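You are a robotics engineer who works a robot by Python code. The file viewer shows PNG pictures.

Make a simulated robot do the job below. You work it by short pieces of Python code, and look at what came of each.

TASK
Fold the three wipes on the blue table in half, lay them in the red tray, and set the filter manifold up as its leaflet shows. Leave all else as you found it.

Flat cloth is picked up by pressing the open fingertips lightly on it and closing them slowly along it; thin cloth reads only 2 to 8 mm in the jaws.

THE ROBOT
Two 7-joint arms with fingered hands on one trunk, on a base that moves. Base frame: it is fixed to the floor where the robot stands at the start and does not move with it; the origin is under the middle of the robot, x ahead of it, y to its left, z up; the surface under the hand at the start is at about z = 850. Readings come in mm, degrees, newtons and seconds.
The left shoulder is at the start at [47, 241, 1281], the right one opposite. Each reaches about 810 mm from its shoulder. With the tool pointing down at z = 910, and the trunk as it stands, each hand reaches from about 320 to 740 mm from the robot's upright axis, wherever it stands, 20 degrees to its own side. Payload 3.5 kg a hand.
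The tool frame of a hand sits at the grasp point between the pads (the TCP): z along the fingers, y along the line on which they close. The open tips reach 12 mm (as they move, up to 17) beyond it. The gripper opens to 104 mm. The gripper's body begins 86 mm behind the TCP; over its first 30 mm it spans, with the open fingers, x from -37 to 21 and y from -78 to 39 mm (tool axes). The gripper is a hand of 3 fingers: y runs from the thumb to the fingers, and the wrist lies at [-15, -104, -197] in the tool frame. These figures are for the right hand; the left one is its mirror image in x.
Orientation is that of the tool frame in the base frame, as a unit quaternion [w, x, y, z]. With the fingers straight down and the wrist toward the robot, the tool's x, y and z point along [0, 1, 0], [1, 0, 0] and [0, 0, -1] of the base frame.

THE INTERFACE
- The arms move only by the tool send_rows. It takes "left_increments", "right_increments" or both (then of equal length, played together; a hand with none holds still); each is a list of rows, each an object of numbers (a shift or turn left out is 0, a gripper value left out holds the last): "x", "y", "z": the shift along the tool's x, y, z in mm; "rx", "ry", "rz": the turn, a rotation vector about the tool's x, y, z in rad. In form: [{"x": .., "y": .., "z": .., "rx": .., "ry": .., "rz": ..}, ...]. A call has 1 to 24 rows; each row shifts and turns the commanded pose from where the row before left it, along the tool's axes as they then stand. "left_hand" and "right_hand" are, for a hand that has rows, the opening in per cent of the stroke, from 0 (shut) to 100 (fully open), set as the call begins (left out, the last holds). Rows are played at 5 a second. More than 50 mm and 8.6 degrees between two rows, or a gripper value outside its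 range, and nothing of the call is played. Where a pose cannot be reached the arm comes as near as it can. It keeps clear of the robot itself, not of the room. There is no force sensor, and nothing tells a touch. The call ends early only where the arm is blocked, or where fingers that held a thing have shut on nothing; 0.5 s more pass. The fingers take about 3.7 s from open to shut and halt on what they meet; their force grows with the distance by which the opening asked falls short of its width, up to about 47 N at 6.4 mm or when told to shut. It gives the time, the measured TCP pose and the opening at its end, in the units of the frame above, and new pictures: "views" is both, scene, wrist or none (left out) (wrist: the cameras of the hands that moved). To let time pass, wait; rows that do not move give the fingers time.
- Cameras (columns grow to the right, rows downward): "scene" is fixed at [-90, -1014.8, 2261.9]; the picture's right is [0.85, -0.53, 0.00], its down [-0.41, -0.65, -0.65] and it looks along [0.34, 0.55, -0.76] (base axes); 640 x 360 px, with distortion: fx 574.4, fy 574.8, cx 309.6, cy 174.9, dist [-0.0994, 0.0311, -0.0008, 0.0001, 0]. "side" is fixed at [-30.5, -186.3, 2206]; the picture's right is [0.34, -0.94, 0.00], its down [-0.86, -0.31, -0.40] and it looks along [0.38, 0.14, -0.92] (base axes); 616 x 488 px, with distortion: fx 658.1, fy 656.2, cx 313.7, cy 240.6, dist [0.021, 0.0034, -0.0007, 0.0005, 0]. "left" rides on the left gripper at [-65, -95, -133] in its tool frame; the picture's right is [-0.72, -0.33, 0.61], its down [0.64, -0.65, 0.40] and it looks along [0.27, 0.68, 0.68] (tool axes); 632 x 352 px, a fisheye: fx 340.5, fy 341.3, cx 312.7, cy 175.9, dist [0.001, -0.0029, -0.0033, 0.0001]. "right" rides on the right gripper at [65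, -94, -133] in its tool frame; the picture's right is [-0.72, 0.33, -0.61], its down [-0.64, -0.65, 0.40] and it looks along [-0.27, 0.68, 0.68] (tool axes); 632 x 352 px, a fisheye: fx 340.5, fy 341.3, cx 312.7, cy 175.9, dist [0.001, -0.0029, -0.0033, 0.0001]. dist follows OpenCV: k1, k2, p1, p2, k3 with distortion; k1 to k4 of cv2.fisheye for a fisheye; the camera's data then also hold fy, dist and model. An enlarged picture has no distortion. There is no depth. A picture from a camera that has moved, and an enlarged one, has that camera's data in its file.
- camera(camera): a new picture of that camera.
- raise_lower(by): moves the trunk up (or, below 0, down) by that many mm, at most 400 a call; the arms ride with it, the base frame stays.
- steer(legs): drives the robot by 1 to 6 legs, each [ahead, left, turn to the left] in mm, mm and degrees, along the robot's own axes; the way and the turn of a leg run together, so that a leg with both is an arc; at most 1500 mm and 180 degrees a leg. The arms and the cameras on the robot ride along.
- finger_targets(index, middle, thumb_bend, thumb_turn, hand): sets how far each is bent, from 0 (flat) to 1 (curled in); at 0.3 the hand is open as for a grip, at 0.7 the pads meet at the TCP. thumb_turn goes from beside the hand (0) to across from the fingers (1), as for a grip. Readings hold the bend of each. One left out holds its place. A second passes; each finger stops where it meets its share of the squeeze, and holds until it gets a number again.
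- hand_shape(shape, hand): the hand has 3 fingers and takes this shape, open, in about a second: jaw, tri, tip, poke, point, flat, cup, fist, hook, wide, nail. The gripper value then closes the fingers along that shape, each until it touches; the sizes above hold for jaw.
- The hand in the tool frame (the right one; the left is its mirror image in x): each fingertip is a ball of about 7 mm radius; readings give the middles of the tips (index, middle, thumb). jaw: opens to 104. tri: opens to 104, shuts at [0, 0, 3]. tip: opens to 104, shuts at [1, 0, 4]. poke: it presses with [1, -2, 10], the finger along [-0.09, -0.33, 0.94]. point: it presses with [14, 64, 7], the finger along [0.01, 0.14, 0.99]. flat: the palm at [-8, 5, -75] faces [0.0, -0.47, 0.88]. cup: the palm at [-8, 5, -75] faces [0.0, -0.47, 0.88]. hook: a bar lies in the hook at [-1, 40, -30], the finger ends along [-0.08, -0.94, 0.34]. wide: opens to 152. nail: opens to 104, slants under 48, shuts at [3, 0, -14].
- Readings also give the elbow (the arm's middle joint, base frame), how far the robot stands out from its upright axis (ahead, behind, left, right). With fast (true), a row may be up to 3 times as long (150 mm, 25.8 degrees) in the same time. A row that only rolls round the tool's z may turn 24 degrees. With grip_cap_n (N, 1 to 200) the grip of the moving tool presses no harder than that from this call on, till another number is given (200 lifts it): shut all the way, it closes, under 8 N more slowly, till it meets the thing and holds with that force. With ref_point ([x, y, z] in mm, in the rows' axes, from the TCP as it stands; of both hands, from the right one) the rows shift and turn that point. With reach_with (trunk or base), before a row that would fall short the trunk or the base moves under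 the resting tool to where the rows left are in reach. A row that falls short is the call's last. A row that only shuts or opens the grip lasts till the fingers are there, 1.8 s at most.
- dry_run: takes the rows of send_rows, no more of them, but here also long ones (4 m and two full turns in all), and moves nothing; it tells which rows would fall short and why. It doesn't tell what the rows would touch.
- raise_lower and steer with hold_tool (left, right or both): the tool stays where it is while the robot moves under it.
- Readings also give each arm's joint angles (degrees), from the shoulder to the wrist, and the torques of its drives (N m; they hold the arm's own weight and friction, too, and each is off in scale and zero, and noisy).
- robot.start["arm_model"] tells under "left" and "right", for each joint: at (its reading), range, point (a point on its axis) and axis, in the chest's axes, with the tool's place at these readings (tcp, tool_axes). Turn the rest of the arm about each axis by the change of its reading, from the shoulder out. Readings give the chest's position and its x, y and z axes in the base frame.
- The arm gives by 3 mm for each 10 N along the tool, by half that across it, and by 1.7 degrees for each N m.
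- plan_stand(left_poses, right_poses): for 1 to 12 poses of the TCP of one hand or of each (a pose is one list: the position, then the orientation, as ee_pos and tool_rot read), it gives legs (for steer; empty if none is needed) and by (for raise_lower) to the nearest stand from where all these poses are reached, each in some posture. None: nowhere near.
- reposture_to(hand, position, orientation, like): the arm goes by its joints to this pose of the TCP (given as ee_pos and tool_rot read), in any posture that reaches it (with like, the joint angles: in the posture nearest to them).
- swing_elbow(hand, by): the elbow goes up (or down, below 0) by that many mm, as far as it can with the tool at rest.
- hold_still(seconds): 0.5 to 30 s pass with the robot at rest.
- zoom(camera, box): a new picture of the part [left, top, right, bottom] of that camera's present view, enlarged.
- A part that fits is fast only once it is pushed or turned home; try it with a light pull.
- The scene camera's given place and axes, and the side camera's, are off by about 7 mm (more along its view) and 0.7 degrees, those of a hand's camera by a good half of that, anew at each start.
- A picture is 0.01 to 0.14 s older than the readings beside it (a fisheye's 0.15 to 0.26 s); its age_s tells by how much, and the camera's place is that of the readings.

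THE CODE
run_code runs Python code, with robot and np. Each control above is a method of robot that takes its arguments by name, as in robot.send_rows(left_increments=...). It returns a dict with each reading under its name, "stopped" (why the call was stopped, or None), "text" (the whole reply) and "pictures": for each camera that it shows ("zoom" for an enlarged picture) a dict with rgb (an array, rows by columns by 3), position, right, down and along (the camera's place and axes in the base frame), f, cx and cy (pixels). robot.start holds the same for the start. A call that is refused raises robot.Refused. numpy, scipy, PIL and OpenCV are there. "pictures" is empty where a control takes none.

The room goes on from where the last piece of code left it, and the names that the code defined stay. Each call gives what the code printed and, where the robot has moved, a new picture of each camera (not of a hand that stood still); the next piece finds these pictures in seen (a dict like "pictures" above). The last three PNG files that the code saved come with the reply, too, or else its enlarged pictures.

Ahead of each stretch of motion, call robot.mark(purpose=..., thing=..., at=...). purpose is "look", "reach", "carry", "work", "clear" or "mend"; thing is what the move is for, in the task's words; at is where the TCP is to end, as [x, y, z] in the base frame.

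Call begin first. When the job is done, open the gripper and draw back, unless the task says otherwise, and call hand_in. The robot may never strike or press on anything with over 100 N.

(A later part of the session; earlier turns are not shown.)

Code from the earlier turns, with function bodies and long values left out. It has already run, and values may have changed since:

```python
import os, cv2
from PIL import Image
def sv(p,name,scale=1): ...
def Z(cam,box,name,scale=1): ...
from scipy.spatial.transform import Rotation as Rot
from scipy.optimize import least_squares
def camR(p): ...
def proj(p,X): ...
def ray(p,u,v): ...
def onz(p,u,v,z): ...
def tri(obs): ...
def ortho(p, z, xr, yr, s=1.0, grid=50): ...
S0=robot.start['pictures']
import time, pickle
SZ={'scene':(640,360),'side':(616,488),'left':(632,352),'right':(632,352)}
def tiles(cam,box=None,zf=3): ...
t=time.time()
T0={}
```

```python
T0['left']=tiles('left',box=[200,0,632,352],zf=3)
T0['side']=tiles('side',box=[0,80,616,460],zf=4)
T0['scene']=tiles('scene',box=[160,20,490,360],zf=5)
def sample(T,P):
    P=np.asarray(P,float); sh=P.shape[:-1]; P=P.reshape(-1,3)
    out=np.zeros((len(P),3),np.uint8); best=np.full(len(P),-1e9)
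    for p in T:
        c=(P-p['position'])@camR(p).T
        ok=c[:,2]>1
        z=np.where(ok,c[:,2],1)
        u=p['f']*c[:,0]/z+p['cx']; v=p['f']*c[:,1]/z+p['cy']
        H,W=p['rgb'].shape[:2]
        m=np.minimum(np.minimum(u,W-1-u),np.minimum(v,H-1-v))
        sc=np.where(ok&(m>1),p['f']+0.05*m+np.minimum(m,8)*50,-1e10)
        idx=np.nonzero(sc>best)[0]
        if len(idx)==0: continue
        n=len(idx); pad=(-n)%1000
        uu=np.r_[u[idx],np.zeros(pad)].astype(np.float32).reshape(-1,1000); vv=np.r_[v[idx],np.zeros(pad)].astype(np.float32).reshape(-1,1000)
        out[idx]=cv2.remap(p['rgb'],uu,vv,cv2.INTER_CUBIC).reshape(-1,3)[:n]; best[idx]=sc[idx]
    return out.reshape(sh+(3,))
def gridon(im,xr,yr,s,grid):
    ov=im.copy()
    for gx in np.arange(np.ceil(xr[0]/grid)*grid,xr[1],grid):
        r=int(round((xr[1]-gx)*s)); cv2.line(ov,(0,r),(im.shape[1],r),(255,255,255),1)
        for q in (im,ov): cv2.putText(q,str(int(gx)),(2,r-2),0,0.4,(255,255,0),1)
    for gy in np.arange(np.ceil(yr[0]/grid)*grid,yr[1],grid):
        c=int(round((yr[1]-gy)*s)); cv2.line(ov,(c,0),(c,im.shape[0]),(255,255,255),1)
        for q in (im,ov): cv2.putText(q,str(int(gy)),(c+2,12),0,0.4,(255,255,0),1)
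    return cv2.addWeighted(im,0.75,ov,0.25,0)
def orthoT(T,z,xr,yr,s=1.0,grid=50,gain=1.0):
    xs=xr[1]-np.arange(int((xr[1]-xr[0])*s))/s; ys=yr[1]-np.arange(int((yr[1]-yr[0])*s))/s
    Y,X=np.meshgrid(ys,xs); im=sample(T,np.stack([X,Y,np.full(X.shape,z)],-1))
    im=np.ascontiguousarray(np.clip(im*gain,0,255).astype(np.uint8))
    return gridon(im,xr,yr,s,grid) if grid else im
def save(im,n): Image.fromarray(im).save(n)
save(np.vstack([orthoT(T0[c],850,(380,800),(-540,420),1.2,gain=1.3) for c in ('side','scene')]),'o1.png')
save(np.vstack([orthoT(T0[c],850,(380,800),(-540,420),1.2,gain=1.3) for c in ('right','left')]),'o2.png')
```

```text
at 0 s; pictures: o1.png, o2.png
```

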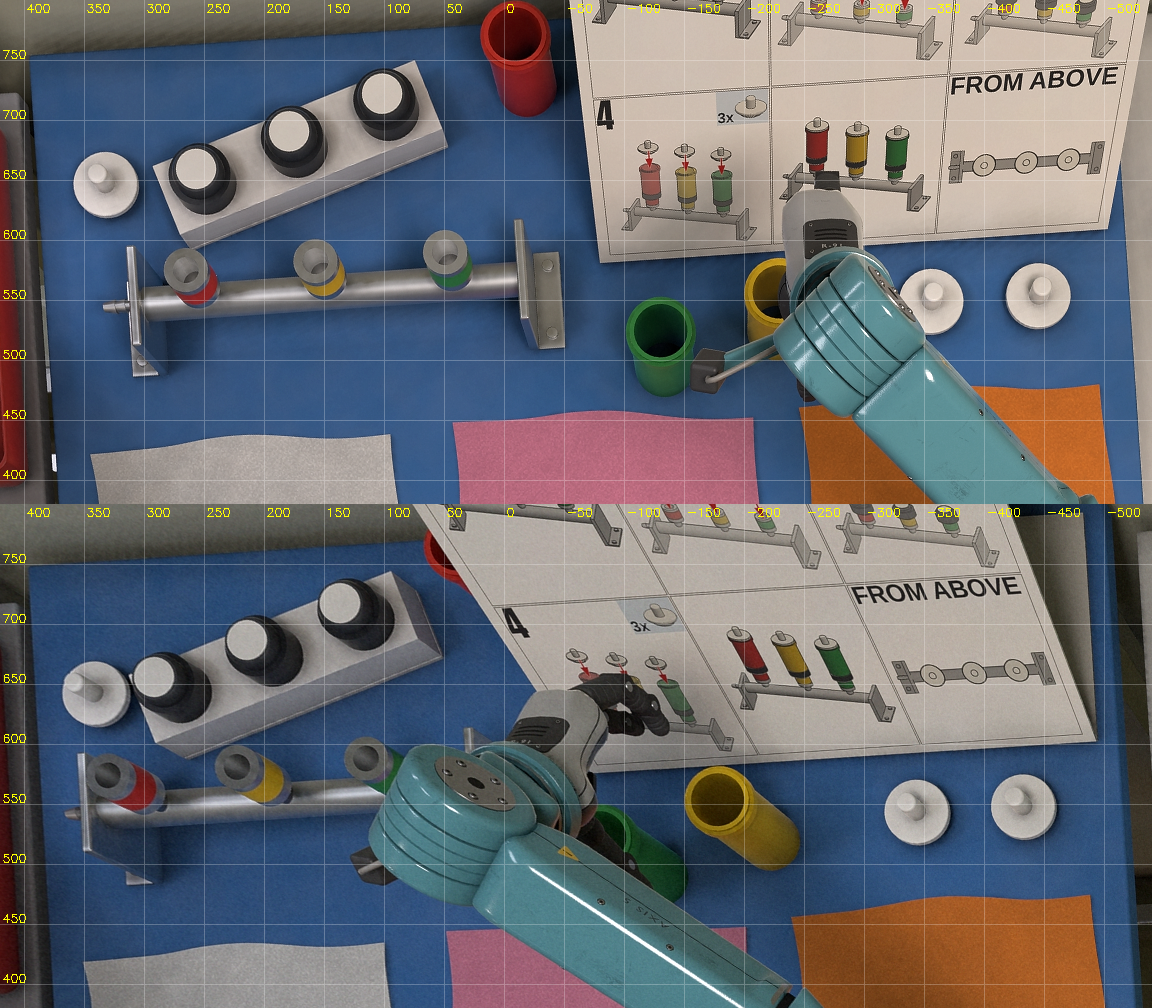

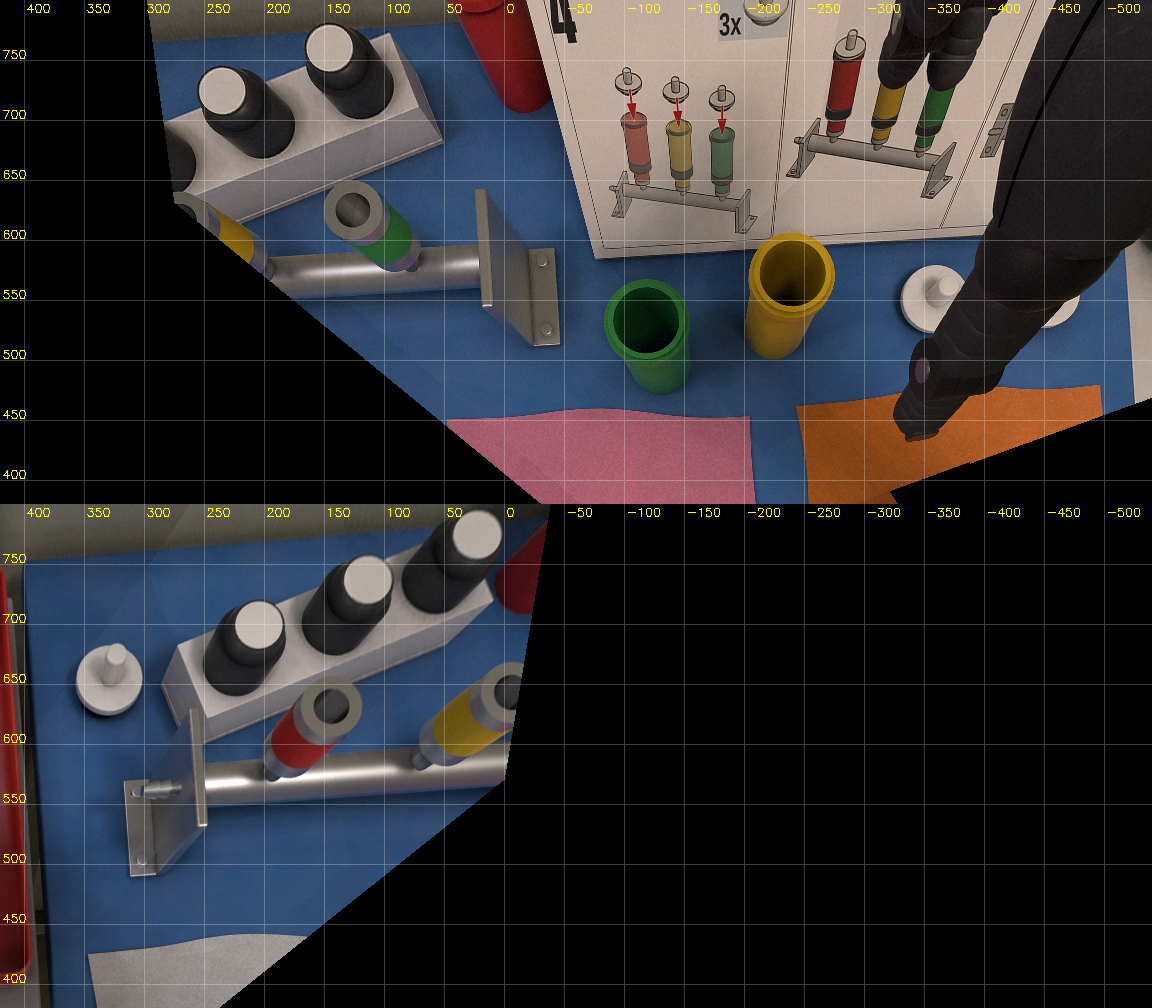

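```python
from scipy.ndimage import gaussian_filter1d
def fitcirc(T,z,c,r,dr=3,ang=None,pol=0,it=3,n=120,chan=None):
    c=np.array(c,float)
    a=np.linspace(0,2*np.pi,n,endpoint=False) if ang is None else np.radians(np.linspace(ang[0],ang[1],n))
    U=np.stack([np.cos(a),np.sin(a)],1)
    for k in range(it):
        rs=np.arange(-dr,dr+1e-6,0.1)+r
        P=c+U[:,None,:]*rs[None,:,None]; P=np.concatenate([P,np.full(P.shape[:2]+(1,),z)],-1)
        I=sample(T,P).astype(float)
        I=gaussian_filter1d(I,1.0,axis=0,mode='nearest')
        G=gaussian_filter1d(I,3,axis=1,order=1,mode='nearest')
        g=np.linalg.norm(G,axis=2) if pol==0 else pol*(G.sum(2) if chan is None else G@np.array(chan,float))
        j=g.argmax(1); w=g.max(1); E=c+U*rs[j][:,None]
        ok=(j>0)&(j<len(rs)-1)&(w>0.25*np.median(w))
        s=least_squares(lambda q:np.linalg.norm(E[ok]-q[:2],axis=1)-q[2],[*c,r],loss='cauchy',f_scale=0.25)
        c=s.x[:2]; r=s.x[2]; dr=max(1.2,dr*0.55)
    return c,r,float(np.median(np.abs(s.fun))),float((np.abs(s.fun)<0.4).sum()/n)
def patch(T,z,c,half,px=200,gain=1.4,circ=None,label='',cross=True):
    s=px/(2*half)
    im=orthoT(T,z,(c[0]-half,c[0]+half+1e-6),(c[1]-half,c[1]+half+1e-6),s,grid=0,gain=gain)
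    im=cv2.resize(im,(px,px)) if im.shape[:2]!=(px,px) else im
    m=px//2
    if cross: cv2.drawMarker(im,(m,m),(0,255,255),cv2.MARKER_CROSS,10,1)
    if circ is not None:
        for rr in np.atleast_1d(circ):
            for a in np.linspace(0,2*np.pi,24,endpoint=False): cv2.circle(im,(int(round(m+rr*s*np.cos(a))),int(round(m+rr*s*np.sin(a)))),1,(255,0,255),-1)
    cv2.putText(im,label,(2,12),0,0.4,(255,255,0),1)
    return im
def sheet(ims,n,cols=6):
    ims=list(ims); 
    while len(ims)%cols: ims.append(np.zeros_like(ims[0]))
    save(np.vstack([np.hstack(ims[i:i+cols]) for i in range(0,len(ims),cols)]),n)
def corner(T,z,c,half=12,win=5):
    s=5.
    im=orthoT(T,z,(c[0]-half,c[0]+half),(c[1]-half,c[1]+half),s,grid=0).astype(np.float32)
    X=im.reshape(-1,3); X=X-X.mean(0); v=np.linalg.svd(X,full_matrices=False)[2][0]
    g=cv2.GaussianBlur((X@v).reshape(im.shape[:2]).astype(np.float32),(0,0),1.5)
    q=cv2.cornerSubPix(g,np.array([[[half*s,half*s]]],np.float32),(int(win*s),int(win*s)),(2,2),(3,50,0.01))[0,0]
    return np.array([c[0]+half-q[1]/s,c[1]+half-q[0]/s])
def px2(u,v,row): return (800-(v-504*row)/1.2,420-u/1.2)
G={ 'side':{'d1':(196,169,16.5),'d2':(289,130,16.5),'d3':(382,92,16.5),'pr':(185,270,18),'py':(315,260,18),'pg':(444,252,18)},
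 'scene':{'d1':(154,677,16.5),'d2':(247,639,16.5),'d3':(340,601,16.5),'pr':(108,775,18),'py':(237,766,18),'pg':(365,758,18)},
 'right':{'d2':(222,90,19),'d3':(329,46,19),'pg':(353,209,23)},
 'left':{'d1':(259,624,20),'d2':(368,580,20),'d3':(477,535,20),'pr':(333,706,24)}}
GC={'side':{'gFL':(91,454),'gFR':(390,434),'pFL':(453,423),'pFR':(753,418),'oFL':(799,407),'oFR':(1099,385),'lfL':(600,262),'lfR':(1107,229),'tFL':(30,57),'mfR':(565,348),'mfL':(133,376)},
 'scene':{'gFL':(84,961),'gFR':(384,942),'pFL':(446,931),'pFR':(745,927),'oFL':(791,917),'oFR':(1090,895),'lfR':(1097,741),'tFL':(28,567),'mfL':(127,883)},
 'right':{'pFR':(749,416),'oFL':(796,406),'oFR':(1100,384),'lfL':(595,259),'mfR':(560,344)},
 'left':{'gFL':(88,954),'tFL':(24,560),'mfL':(130,876)}}
OBS=[]; ims=[]
SETS={c+'0':dict(T=T0[c],cam=c,tcp=None) for c in T0}
def q2R(q): return Rot.from_quat([q[1],q[2],q[3],q[0]]).as_matrix()
for h in('left','right'): SETS[h+'0']['tcp']=(np.array(robot.start[h+'_ee_pos']),q2R(robot.start[h+'_tool_rot']))
for c in G:
    row=1 if c in('scene','left') else 0
    for k,(u,v,r) in G[c].items():
        cc,rr,e,fr=fitcirc(T0[c],850,px2(u,v,row),r,dr=3,ang=(-100,100) if (k[0]=='p' and False) else None)
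        OBS.append(dict(set=c+'0',name=k,P=np.r_[cc,850],r=rr)); ims.append(patch(T0[c],850,cc,30,170,circ=rr,label=f'{c} {k} {rr:.1f} {fr:.2f}'))
    for k,(u,v) in GC[c].items():
        cc=corner(T0[c],850,px2(u,v,row)); OBS.append(dict(set=c+'0',name=k,P=np.r_[cc,850],r=None)); ims.append(patch(T0[c],850,cc,12,170,label=f'{c} {k}'))
sheet(ims,'o1.png',8)
```

```text
at 0 s; pictures: o1.png
```

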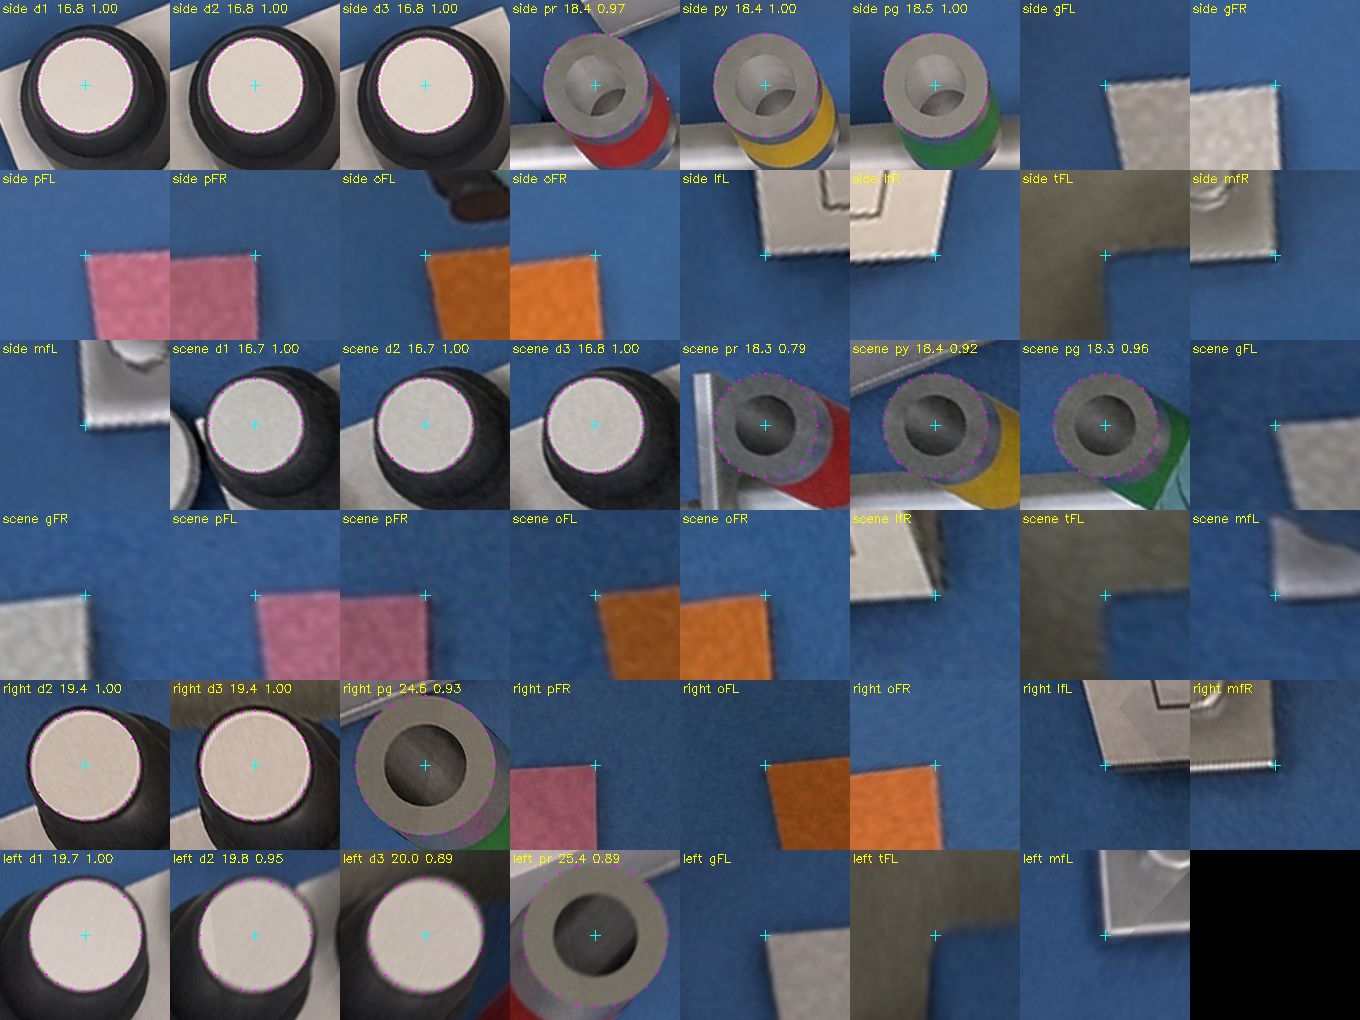

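```python
CAMS=['side','scene','left','right']
CORR={c:np.zeros(6) for c in CAMS}
def corr_pose(S,cv):
    # returns camera position and the rotation that takes nominal rays to true rays
    p0=S['T'][0]['position']
    if S['tcp'] is None: return p0+cv[:3],Rot.from_rotvec(cv[3:]).as_matrix()
    Rt=S['tcp'][1]
    return p0+Rt@cv[:3],Rot.from_rotvec(Rt@cv[3:]).as_matrix()
ZG={}; RG={}
def BA(verbose=True,poserr=True):
    global LM,CORR,SERR
    names=sorted({o['name'] for o in OBS}); 
    X0=[]
    for n in names:
        if 'LM' in globals() and n in LM: X0.append(LM[n]); continue
        A=np.zeros((3,3)); b=np.zeros(3); k=0
        for o in OBS:
            if o['name']==n:
                p=SETS[o['set']]['T'][0]['position']; d=o['P']-p; d/=np.linalg.norm(d); M=np.eye(3)-np.outer(d,d); A+=M; b+=M@p; k+=1; last=o['P']
        X0.append(np.linalg.solve(A,b) if k>1 else last)
    hs=[s for s in SETS if SETS[s]['tcp'] is not None and any(o['set']==s for o in OBS)]
    zg=sorted(set(ZG.get(n) for n in names if n in ZG)); rg=sorted(set(RG[n] for n in names if n in RG))
    x0=np.r_[np.concatenate([CORR[c] for c in CAMS]),np.ravel(X0),np.zeros(6*len(hs)),[np.mean([X0[i][2] for i,n in enumerate(names) if ZG.get(n)==g]) for g in zg],np.full(len(rg),17.)]
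    ni={n:i for i,n in enumerate(names)}; n1=24+3*len(names); n2=n1+6*len(hs)
    def f(x,rep=False):
        cv={c:x[6*i:6*i+6] for i,c in enumerate(CAMS)}; X=x[24:n1].reshape(-1,3); E=dict(zip(hs,x[n1:n2].reshape(-1,6)))
        zz=dict(zip(zg,x[n2:n2+len(zg)])); rr=dict(zip(rg,x[n2+len(zg):]))
        res=[]; CP={}
        for s in {o['set'] for o in OBS}:
            S=SETS[s]; CP[s]=corr_pose(S,cv[S['cam']]+(E[s] if s in E else 0))
        out=[]
        for o in OBS:
            S=SETS[o['set']]; p0=S['T'][0]['position']; p,R=CP[o['set']]; Xn=X[ni[o['name']]]
            d=R.T@(Xn-p); t=(o['P'][2]-p0[2])/d[2]; e=(p0+d*t-o['P'])[:2]/t
            sg=o.get('sg',0.25 if o['r'] else 0.6)*(1.3 if S['tcp'] is None else 1)
            res+=list(e/sg); out.append((o['set'],o['name'],np.round(e,2)))
            if o['r'] and o['name'] in RG: res.append((o['r']/t-rr[RG[o['name']]])/0.25)
        for c in CAMS:
            k=1 if c in('side','scene') else 0.55
            res+=list(cv[c][:3]/(5*k))+list(cv[c][3:]/np.radians(0.45*k))
        for s in hs: res+=list(E[s][:3]/0.5)+list(E[s][3:]/np.radians(0.08))
        for n in names:
            if n in ZG: res.append((X[ni[n],2]-zz[ZG[n]])/0.3)
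        if rep: return out,cv,X,zz,rr,E
        return np.array(res)
    s=least_squares(f,x0,loss='soft_l1',x_scale='jac')
    out,CORR,X,zz,rr,SERR=f(s.x,True); LM=dict(zip(names,X))
    cov=np.linalg.pinv(s.jac.T@s.jac); sd=np.sqrt(np.diag(cov))
    if verbose:
        for c in CAMS: print(c,np.round(CORR[c][:3],1),np.round(np.degrees(CORR[c][3:]),2))
        for n in names: print(n,np.round(LM[n],1),np.round(sd[24+3*ni[n]:27+3*ni[n]],1))
        print({k:round(v,2) for k,v in zz.items()},{k:round(v,2) for k,v in rr.items()})
        print('worst',[o for o in out if np.abs(o[2]).max()>0.6],'rms',np.sqrt(np.mean([o[2]**2 for o in out])))
for n in('gFL','gFR','pFL','pFR','oFL','oFR'): ZG[n]='cloth'
for n in('d1','d2','d3'): ZG[n]='disc'; RG[n]='disc'
for n in('pr','py','pg'): ZG[n]='port'; RG[n]='port'
BA()
def CT(s):
    S=SETS[s]; p,R=corr_pose(S,CORR[S['cam']]+(SERR.get(s,0) if 'SERR' in globals() else 0))
    return [dict(t,position=p,right=R@t['right'],down=R@t['down'],along=R@t['along']) for t in S['T']]
```

```text
side [ 4.8  1.9 -0.4] [ 0.12  0.12 -0.06]
scene [-1.5 -0.   3.2] [-0.11 -0.25 -0.  ]
left [-1.1 -1.2 -0.9] [-0.1   0.41  0.2 ]
right [0.5 0.5 1.9] [ 0.01  0.04 -0.2 ]
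d1 [634.3 243.2 903.8] [2.6 2.5 2.9]
d2 [664.2 168.7 903.8] [2.6 2.5 2.9]
d3 [694.1  94.2 903.8] [2.7 2.4 2.9]
gFL [423.6 348.6 852.6] [2.5 2.5 2.9]
gFR [439.8  98.5 852.5] [2.5 2.3 2.9]
lfL [580.4 -75.9 854.9] [3.3 2.4 4.6]
lfR [ 606.9 -496.4  856.3] [3.2 2.7 3.6]
mfL [488.1 313.  852.3] [2.6 2.5 3. ]
mfR [512.  -46.5 851.6] [2.9 2.4 4.6]
oFL [ 461.2 -240.8  852.5] [2.6 2.2 2.9]
oFR [ 480.  -490.2  852.6] [2.9 2.5 2.9]
pFL [449.4  46.8 852.5] [2.5 2.2 2.9]
pFR [ 453.  -203.   852.5] [2.5 2.1 2.9]
pg [546.4  36.  950. ] [2.4 2.2 2.7]
pr [533.1 236.1 950. ] [2.4 2.3 2.6]
py [539.7 136.  950. ] [2.4 2.2 2.7]
tFL [757.3 400.4 847.3] [3.2 3.  3.4]
{'cloth': np.float64(852.54), 'disc': np.float64(903.8), 'port': np.float64(949.97)} {'disc': np.float64(16.18), 'port': np.float64(17.07)}
worst [] rms 0.0940913996567258
at 0 s; pictures: none, as the robot has not moved
```

```python
save(np.vstack([orthoT(CT(c),852,(150,500),(-540,420),1.4,gain=1.3) for c in ('side0','scene0')]),'o1.png')
save(np.hstack([orthoT(CT(c),890,(300,760),(370,830),1.0,gain=1.4) for c in ('side0','scene0','left0')]),'o2.png')
save(ortho(S0['scene'],0,(-700,1200),(-900,2600),0.36,grid=200),'o3.png')
```

```text
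at 0 s; pictures: o1.png, o2.png, o3.png
```

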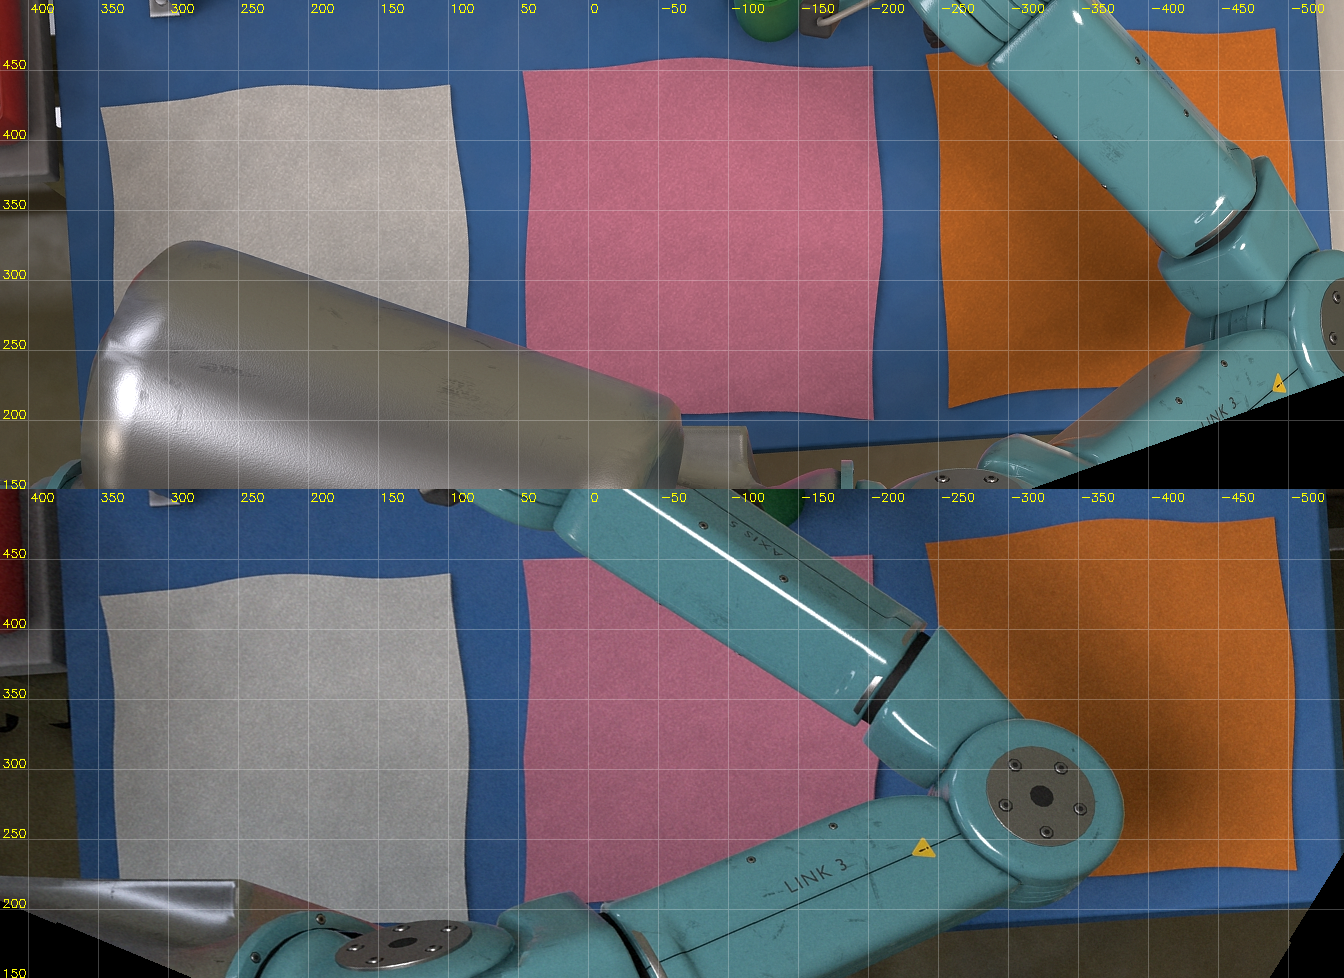

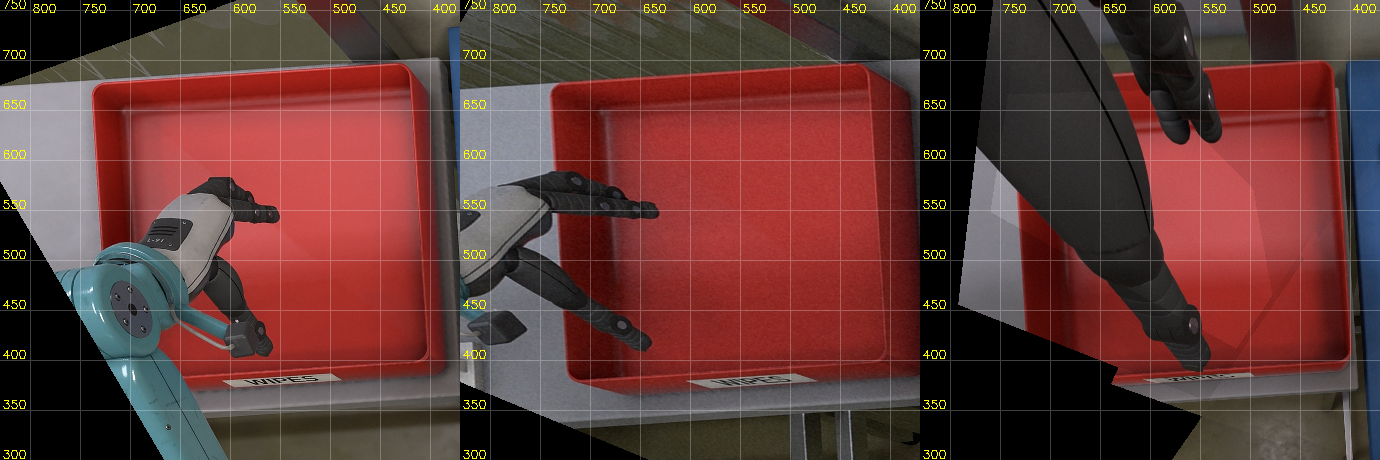

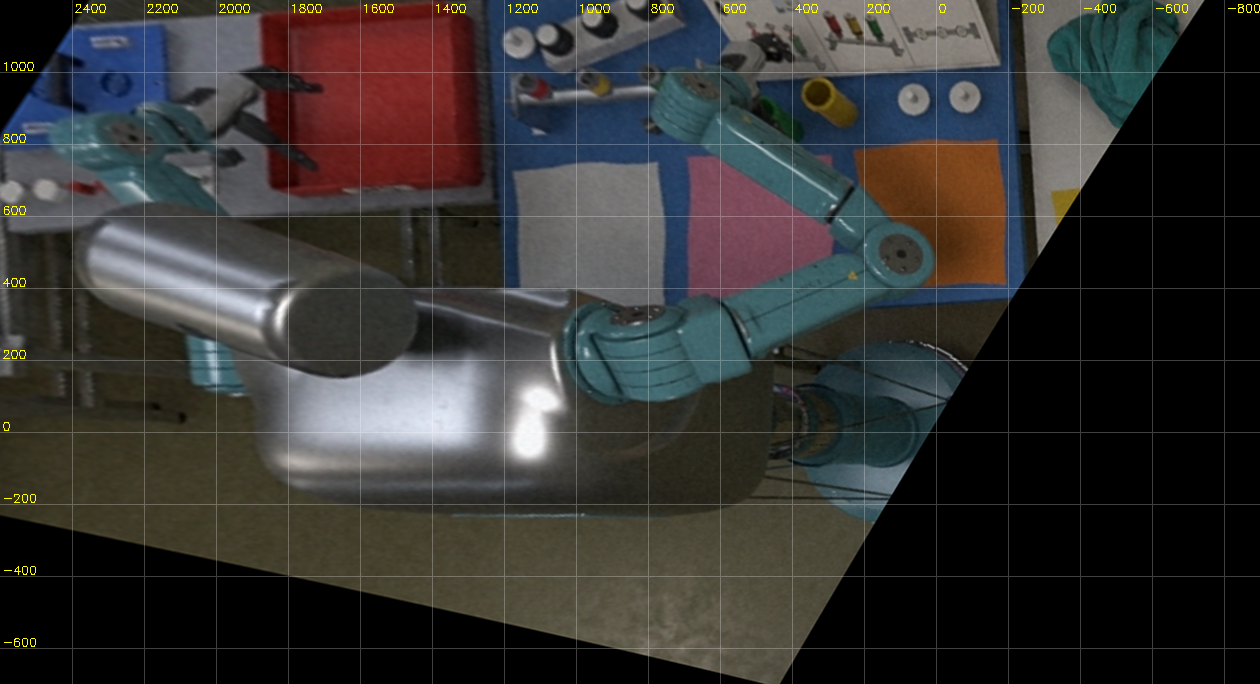

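```python
rows=[]
for c0 in [(690,730),(715,415),(385,410),(375,715)]:
    rows.append(np.hstack([orthoT(CT(c),850,(c0[0]-50,c0[0]+50),(c0[1]-60,c0[1]+60),3,grid=20,gain=1.7) for c in ('side0','scene0','left0')]))
save(np.vstack(rows),'o1.png')
```

```text
at 0 s; pictures: o1.png
```

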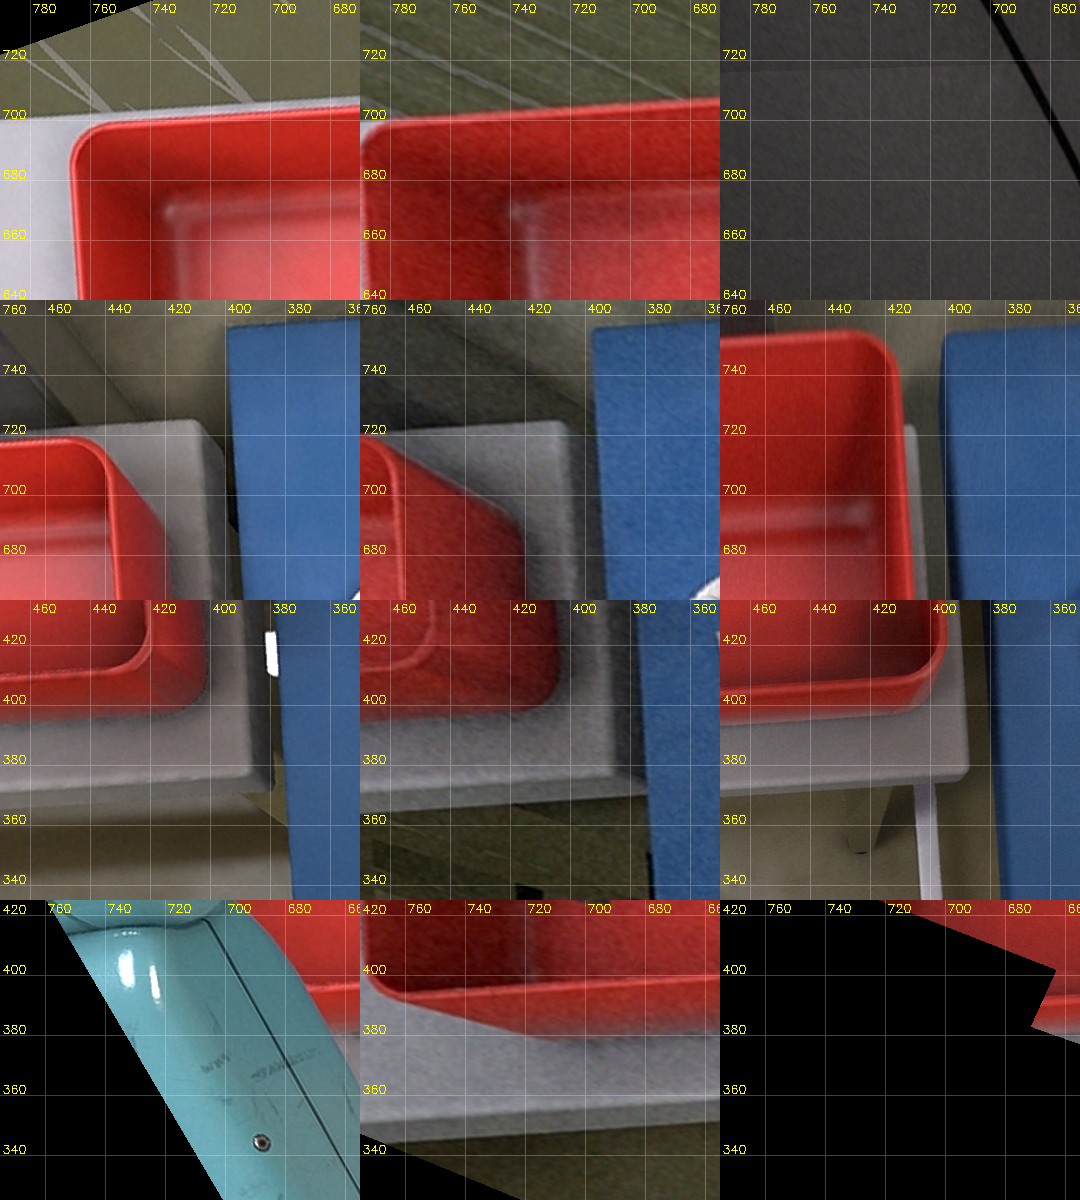

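```python
AM=robot.start['arm_model']
def R2q(R):
    q=Rot.from_matrix(R).as_quat(); return [float(q[3]),float(q[0]),float(q[1]),float(q[2])]
RD=np.array([[0,1,0],[1,0,0],[0,0,-1.]]).T
def Rz(a): return Rot.from_euler('z',a,degrees=True).as_matrix()
def TR(yaw=0,pitch=0,roll=0):
    # yaw about base z; pitch>0: fingers point forward (wrist lower, nearer); roll about the heading
    return Rz(yaw)@Rot.from_euler('x',roll,degrees=True).as_matrix()@Rot.from_euler('y',-pitch,degrees=True).as_matrix()@RD
def fk(h,q):
    m=AM[h]; R=np.eye(3); t=np.zeros(3); pts=[]
    for i in range(7):
        a=np.array(m['axis'][i]); p=np.array(m['point'][i]); pts.append(R@p+t)
        Ri=Rot.from_rotvec(a/np.linalg.norm(a)*np.radians(q[i]-m['at'][i])).as_matrix()
        t=R@(p-Ri@p)+t; R=R@Ri
    return R@np.array(m['tcp'])+t,R@np.array(m['tool_axes']).T,pts
CH0=(np.array([26.9,0,1282.1]),np.array(robot.start['chest axes']).T)
def ik(h,pos,R,base=(0,0,0),q0=None,chest=CH0):
    B=Rz(base[2]); cp=B@chest[0]+[base[0],base[1],0]; cR=B@chest[1]
    p=cR.T@(np.array(pos)-cp); Rt=cR.T@R; rg=np.array(AM[h]['range'],float)
    q0=np.array(AM[h]['at'] if q0 is None else q0,float)
    def f(q):
        a,b,_=fk(h,q); return np.r_[a-p,200*Rot.from_matrix(b@Rt.T).as_rotvec(),0.01*(q-q0)]
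    s=least_squares(f,np.clip(q0,rg[:,0]+3,rg[:,1]-3),bounds=(rg[:,0]+2,rg[:,1]-2))
    return np.round(s.x),round(float(np.linalg.norm(s.fun[:6])),1),[cR@x+cp for x in fk(h,s.x)[2]]
YAW=3.6
def tb(X,Y,z=None):
    v=Rz(YAW)@np.array([X,Y,0.]); return np.array([v[0],v[1]]) if z is None else np.array([v[0],v[1],z])
def totb(p): return (Rz(-YAW)@np.array([p[0],p[1],0.]))[:2]
for Xb in(-60,-100,-140):
    b=(*tb(Xb,-99),YAW)
    for z in(865,1030):
        print(Xb,z,[ik(h,tb(323,-99+s*100,z),TR(YAW),b)[:2] for h,s in(('left',1),('right',-1))])
for Xb in(-100,-50,0,40):
    b=(*tb(Xb,535),YAW)
    for X,z,pt in((700,960,10),(600,868,20),(650,868,0)):
        print(Xb,X,z,[ik(h,tb(X,535+s*100,z),TR(YAW,pt),b)[:2] for h,s in(('left',1),('right',-1))])
p=Z('scene',[60,200,330,360],'z1.png',1.6)
```

```text
-60 865 [(array([ -2.,   1., -26., 120., -18., -80.,  24.]), 0.0), (array([ 21.,  27., -57., 120.,  -3., -86.,  61.]), 0.0)]
-60 1030 [(array([  52.,   30.,  -61.,  137.,   26., -113.,   74.]), 0.0), (array([  52.,   30.,  -61.,  137.,   26., -113.,   74.]), 0.0)]
-100 865 [(array([  5.,  -1., -24., 113., -15., -79.,  23.]), 0.0), (array([ 26.,  25., -54., 113.,   1., -83.,  58.]), 0.0)]
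-100 1030 [(array([  42.,   21.,  -46.,  129.,   16., -113.,   54.]), 0.0), (array([  44.,   23.,  -49.,  129.,   18., -112.,   58.]), 0.0)]
-140 865 [(array([ 11.,  -2., -22., 105., -13., -77.,  22.]), 0.0), (array([ 30.,  23., -53., 105.,   4., -80.,  55.]), 0.0)]
-140 1030 [(array([  31.,    1.,  -27.,  120.,   -4., -111.,   25.]), 0.0), (array([  47.,   22.,  -47.,  120.,   20., -107.,   54.]), 0.0)]
-100 700 960 [(array([ 74.,  -8., -30.,  11.,   5., -28.,  28.]), 52.7), (array([ 75.,  -7., -49.,  11.,  20., -28.,  32.]), 52.7)]
-100 600 868 [(array([ 48., -12.,  -5.,  37., -28., -27.,  28.]), 0.0), (array([ 54.,   1., -51.,  37.,  -9., -32.,  58.]), 0.0)]
-100 650 868 [(array([ 67.,  -8., -29.,  11.,   6., -31.,  25.]), 54.5), (array([ 69.,  -7., -49.,  11.,  23., -30.,  30.]), 54.4)]
-50 700 960 [(array([ 74., -10., -18.,  11.,  -4., -34.,  24.]), 12.2), (array([ 75.,  -8., -45.,  11.,  19., -34.,  29.]), 12.1)]
-50 600 868 [(array([ 32., -13.,  -5.,  63., -24., -37.,  18.]), 0.0), (array([ 44.,   9., -51.,  63., -10., -45.,  58.]), 0.0)]
-50 650 868 [(array([ 67., -10., -17.,  11.,  -3., -36.,  23.]), 16.2), (array([ 68.,  -9., -39.,  11.,  16., -36.,  27.]), 16.1)]
0 700 960 [(array([ 55.,  -8., -13.,  50.,  -9., -56.,  19.]), 0.0), (array([ 62.,   4., -48.,  50.,  14., -55.,  39.]), 0.0)]
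0 600 868 [(array([ 21., -13.,  -8.,  79., -23., -42.,  16.]), 0.0), (array([ 37.,  15., -52.,  79., -13., -53.,  60.]), 0.0)]
0 650 868 [(array([ 49.,  -8., -14.,  45.,  -8., -55.,  19.]), 0.0), (array([ 56.,   3., -48.,  45.,  16., -54.,  37.]), 0.0)]
40 700 960 [(array([ 45.,  -7., -15.,  68.,  -9., -64.,  19.]), 0.0), (array([ 56.,  10., -48.,  68.,  11., -64.,  43.]), 0.0)]
40 600 868 [(array([ 13., -12., -10.,  89., -23., -45.,  15.]), 0.0), (array([ 32.,  19., -53.,  89., -15., -58.,  62.]), 0.0)]
40 650 868 [(array([ 39.,  -7., -16.,  64.,  -8., -64.,  19.]), 0.0), (array([ 49.,   9., -49.,  64.,  14., -63.,  42.]), 0.0)]
at 0 s; pictures: z1.png
```

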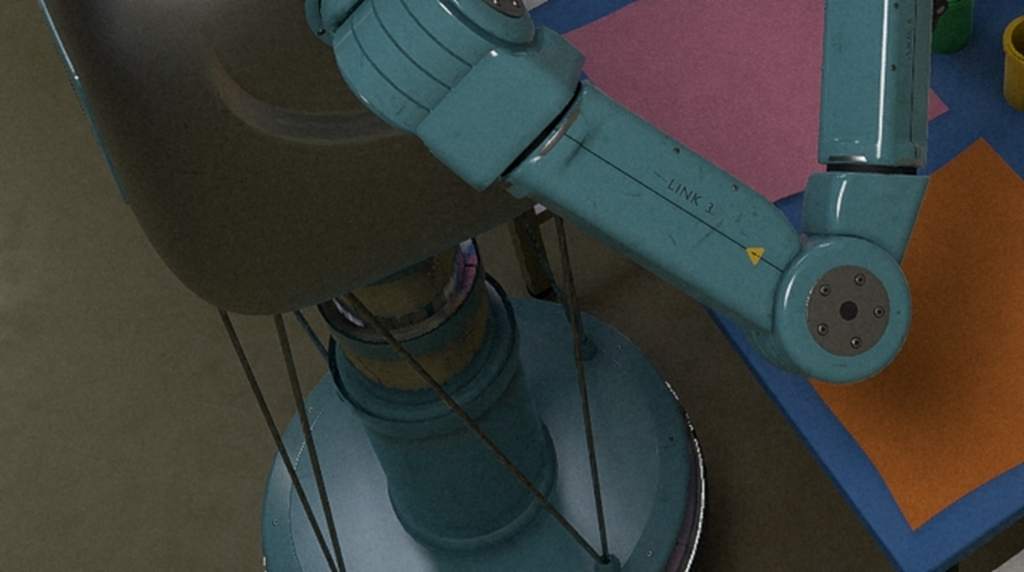

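```python
L=onz(p,545/1.6,298/1.6,0); print('leg foot',L,totb(L))
from scipy.spatial.transform import Slerp
from scipy.interpolate import PchipInterpolator
ST=dict(robot.start); CMD={}
def meas(h): return np.array(ST[h+'_ee_pos'],float),q2R(ST[h+'_tool_rot'])
def resync(hs=('left','right')):
    for h in hs: CMD[h]=meas(h)
resync()
def upd(r,show=True):
    ST.update({k:v for k,v in r.items() if k!='pictures'})
    if r.get('stopped'): print('STOPPED',r['stopped'])
    if show:
        for h in('left','right'):
            p,R=meas(h); print(h,np.round(p,1),'err',np.round(p-CMD[h][0],1),np.round(np.degrees(Rot.from_matrix(R@CMD[h][1].T).as_rotvec()),1),'w',ST[h+'_gripper_width'])
        print('t',ST['time'],'base',ST['robot x, y, heading'],'chest',ST['chest position'])
    return r
def rows_from(h,poses):
    p0,R0=CMD[h]; rows=[]
    for p,R in poses:
        d=R0.T@(np.array(p,float)-p0); w=Rot.from_matrix(R0.T@R).as_rotvec()
        rows.append(dict(x=float(d[0]),y=float(d[1]),z=float(d[2]),rx=float(w[0]),ry=float(w[1]),rz=float(w[2])))
        p0,R0=np.array(p,float),R
    return rows
def curve(h,wps):
    P=[CMD[h][0]]+[np.array(w[0],float) for w in wps]; Rs=[CMD[h][1]]+[w[1] for w in wps]
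    L=[max(np.linalg.norm(P[i+1]-P[i]),330*Rot.from_matrix(Rs[i].T@Rs[i+1]).magnitude(),1e-3) for i in range(len(wps))]
    s=np.r_[0,np.cumsum(L)]; tot=s[-1]; s=s/tot
    fp=PchipInterpolator(s,np.array(P)) if len(P)>2 else (lambda u:P[0]+(P[1]-P[0])*u); sl=Slerp(s,Rot.from_matrix(np.array(Rs)))
    return (lambda u:(np.array(fp(u)),sl(min(max(u,0),1)).as_matrix())),tot
def ease(n,e=0.6):
    u=np.arange(1,n+1)/n; return (1-e)*u+e*(3*u*u-2*u**3)
def plan(step=30,n=None,e=0.6,**W):
    C={h:curve(h,w) for h,w in W.items()}
    if n is None: n=max(1,int(np.ceil(max(c[1] for c in C.values())/step)))
    while True:
        PS={h:[C[h][0](u) for u in ease(n,e)] for h in C}
        ok=all(np.linalg.norm([r['x'],r['y'],r['z']])<49 and np.linalg.norm([r['rx'],r['ry'],r['rz']])<0.148 for h in PS for r in rows_from(h,PS[h]))
        if ok: return PS
        n+=1
def play(PS,show=True,**kw):
    n=len(next(iter(PS.values()))); r=None
    k=int(np.ceil(n/24)); m=int(np.ceil(n/k))
    for i in range(0,n,m):
        a={h+'_increments':rows_from(h,PS[h][i:i+m]) for h in PS}
        r=robot.send_rows(**a,**kw)
        for h in PS: CMD[h]=(np.array(PS[h][min(i+m,n)-1][0],float),PS[h][min(i+m,n)-1][1])
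        upd(r,show and (i+m>=n))
        if r.get('stopped'): print(r['text']); break
    return r
def dry(PS):
    n=len(next(iter(PS.values()))); idx=sorted(set(np.linspace(0,n-1,min(n,24)).round().astype(int)))
    r=robot.dry_run(**{h+'_increments':rows_from(h,[PS[h][i] for i in idx]) for h in PS}); print(r['text']); return r
def mark(purpose,thing,at): robot.mark(purpose=purpose,thing=thing,at=[float(round(v,1)) for v in at])
def leg(frm,to):
    # a steer leg (arc) from pose frm to pose to, each (x,y,heading)
    dth=to[2]-frm[2]; d=Rz(-(frm[2]+dth/2))@np.array([to[0]-frm[0],to[1]-frm[1],0]); k=1 if abs(dth)<1e-3 else np.radians(dth/2)/np.sin(np.radians(dth/2))
    return [float(d[0]*k),float(d[1]*k),float(dth)]
def drive(tos,**kw):
    f=ST['robot x, y, heading']; legs=[]
    for t in tos: legs.append(leg(f,t)); f=t
    r=robot.steer(legs=legs,**kw); ST.update({k:v for k,v in r.items() if k!='pictures'}); resync(); upd(r); return r
NS=[0]
def snap(cam,box=None,zf=3):
    NS[0]+=1; s=f'{cam}{NS[0]}'
    SETS[s]=dict(T=tiles(cam,box,zf),cam=cam,tcp=meas(cam) if cam in('left','right') else None); return s
print(leg((0,0,0),(*tb(-115,-99),YAW)))
```

```text
leg foot [177.00094741 317.67469848   0.        ] [196.59863583 305.93385858]
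[-111.85198729983117, -102.58025971390323, 3.6]
at 0 s; pictures: none, as the robot has not moved
```

```python
mark('reach','pink wipe',[329,-78,900])
r=drive([(*tb(-115,-99),YAW)])
print(r['text'])
```

```text
left [ 286.7  414.7 1023.7] err [0. 0. 0.] [0. 0. 0.] w 103.6
right [ 371.6 -309.8 1047.9] err [0. 0. 0.] [0. 0. 0.] w 103.6
t 1.7 base [-105.4, -104.6, 3.7] chest [-80.7, -103.1, 1282.1]
time: 1.7
left_ee_pos: [286.7, 414.7, 1023.7]
left_tool_rot: [0.0, 0.683, 0.731, 0.0]
left_gripper_width: 103.6
left_shape: jaw
left_bend: [0.3, 0.3, 0.3, 0.97]
left_fingertips: [[-6.7, 57.5, 2.4], [10.9, 59.1, 3.9], [0.8, -59.1, 1.4]]
left_joint angles: [11.5, 40.6, 27.7, 107.6, 47.0, -91.8, -8.1]
left_joint torques: [6.19, 9.37, 4.0, 3.83, 0.05, 0.49, -0.17]
left_elbow: [-38.0, 348.0, 1065.0]
right_ee_pos: [371.6, -309.8, 1047.9]
right_tool_rot: [0.0, 0.683, 0.731, 0.0]
right_gripper_width: 103.6
right_shape: jaw
right_bend: [0.3, 0.3, 0.3, 0.97]
right_fingertips: [[6.1, 58.8, 2.9], [-10.8, 59.0, 3.5], [0.3, -59.3, 2.4]]
right_joint angles: [39.9, 43.6, -30.4, 126.0, 36.0, -97.4, 45.0]
right_joint torques: [9.97, 3.91, 4.85, 2.19, -0.38, 0.55, -0.08]
right_elbow: [123.0, -528.0, 1109.0]
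trunk travel left (down, up): [-376.0, 378.0]
robot x, y, heading: [-105.4, -104.6, 3.7]
stands out: [540.0, 240.0, 550.0, 510.0]
chest position: [-80.7, -103.1, 1282.1]
chest axes: [[0.9949, 0.0682, -0.0741], [-0.0684, 0.9977, 0.0004], [0.0739, 0.0046, 0.9973]]
at 2 s; pictures: scene, right, left, side
```

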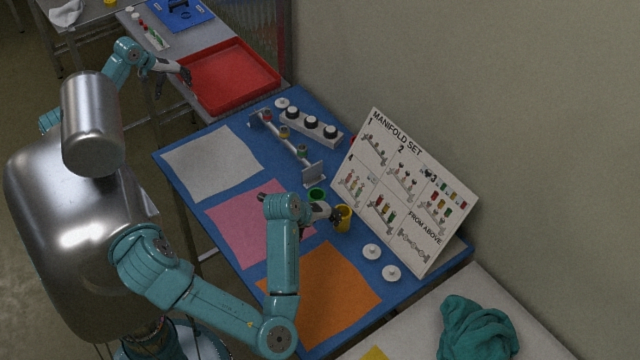

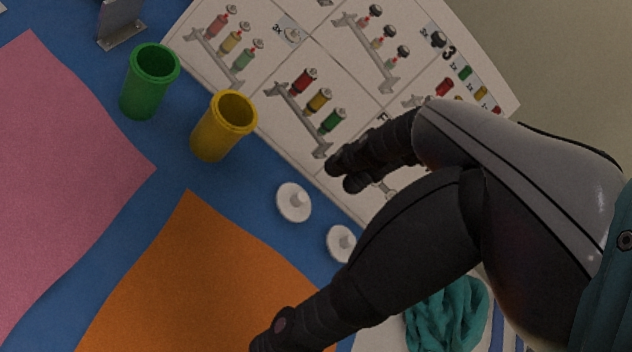

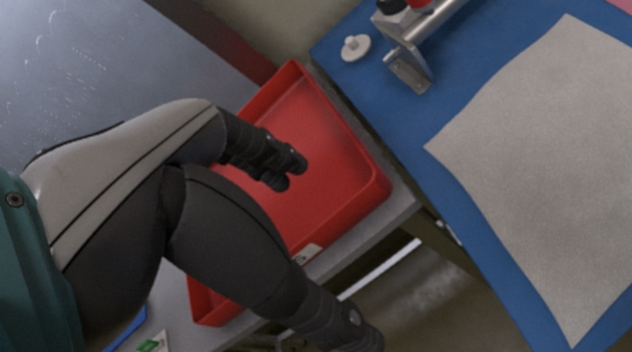

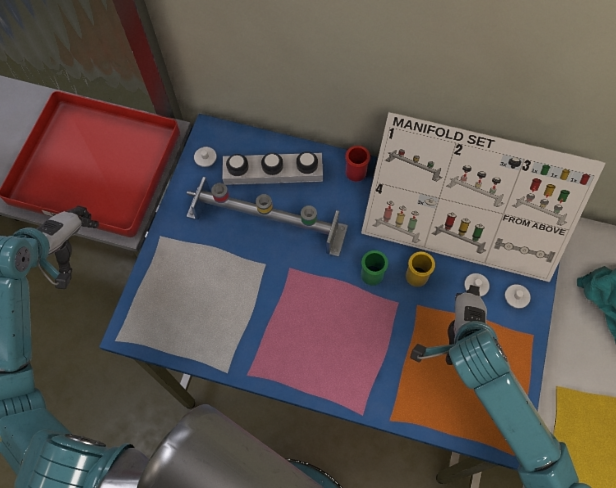

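```python
def nominalP(s,X,z=None):
    S=SETS[s]; p,R=corr_pose(S,CORR[S['cam']]); p0=S['T'][0]['position']; d=R.T@(np.array(X)-p)
    z=X[2] if z is None else z; t=(z-p0[2])/d[2]; return p0+d*t,t
RAD={}
def autoobs(s,names,ims=None,minfr=0.7):
    T=SETS[s]['T']; new=[]
    for n in names:
        P,t=nominalP(s,LM[n])
        if sample(T,np.array([P+[a,b,0] for a in(-12,12) for b in(-12,12)])).max(1).min()==0: continue
        if n in RAD:
            c,r,e,fr=fitcirc(T,P[2],P[:2],RAD[n]*t,dr=3)
            if fr<minfr or abs(r/t-RAD[n])>0.7: print('skip',s,n,round(fr,2),round(r/t,1)); continue
        else:
            c=corner(T,P[2],P[:2]); r=None
            if np.linalg.norm(c-P[:2])>5 or np.linalg.norm(c-P[:2])<1e-4: print('skip',s,n); continue
        new.append(dict(set=s,name=n,P=np.r_[c,P[2]],r=r))
        if ims is not None: ims.append(patch(T,P[2],c,(r or 8)*1.5,150,circ=r,label=f'{s} {n}'))
    OBS[:]=[o for o in OBS if not(o['set']==s and o['name'] in names)]+new
def drop(s,*n): OBS[:]=[o for o in OBS if not(o['set']==s and o['name'] in n)]
for n in('d1','d2','d3'): RAD[n]=16.2
for n in('pr','py','pg'): RAD[n]=17.07
sR=snap('right'); sL=snap('left',box=[200,0,632,352]); sS=snap('side',box=[90,130,560,460],zf=4); sC=snap('scene',box=[150,110,420,360],zf=5)
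save(np.vstack([orthoT(CT(c),852,(140,600),(-540,420),1.3,gain=1.3) for c in (sS,sC)]),'o1.png')
save(np.vstack([orthoT(CT(c),852,(140,600),(-540,420),1.3,gain=1.3) for c in (sR,sL)]),'o2.png')
print(sR,sL,sS,sC)
```

```text
right1 left2 side3 scene4
at 2 s; pictures: o1.png, o2.png
```

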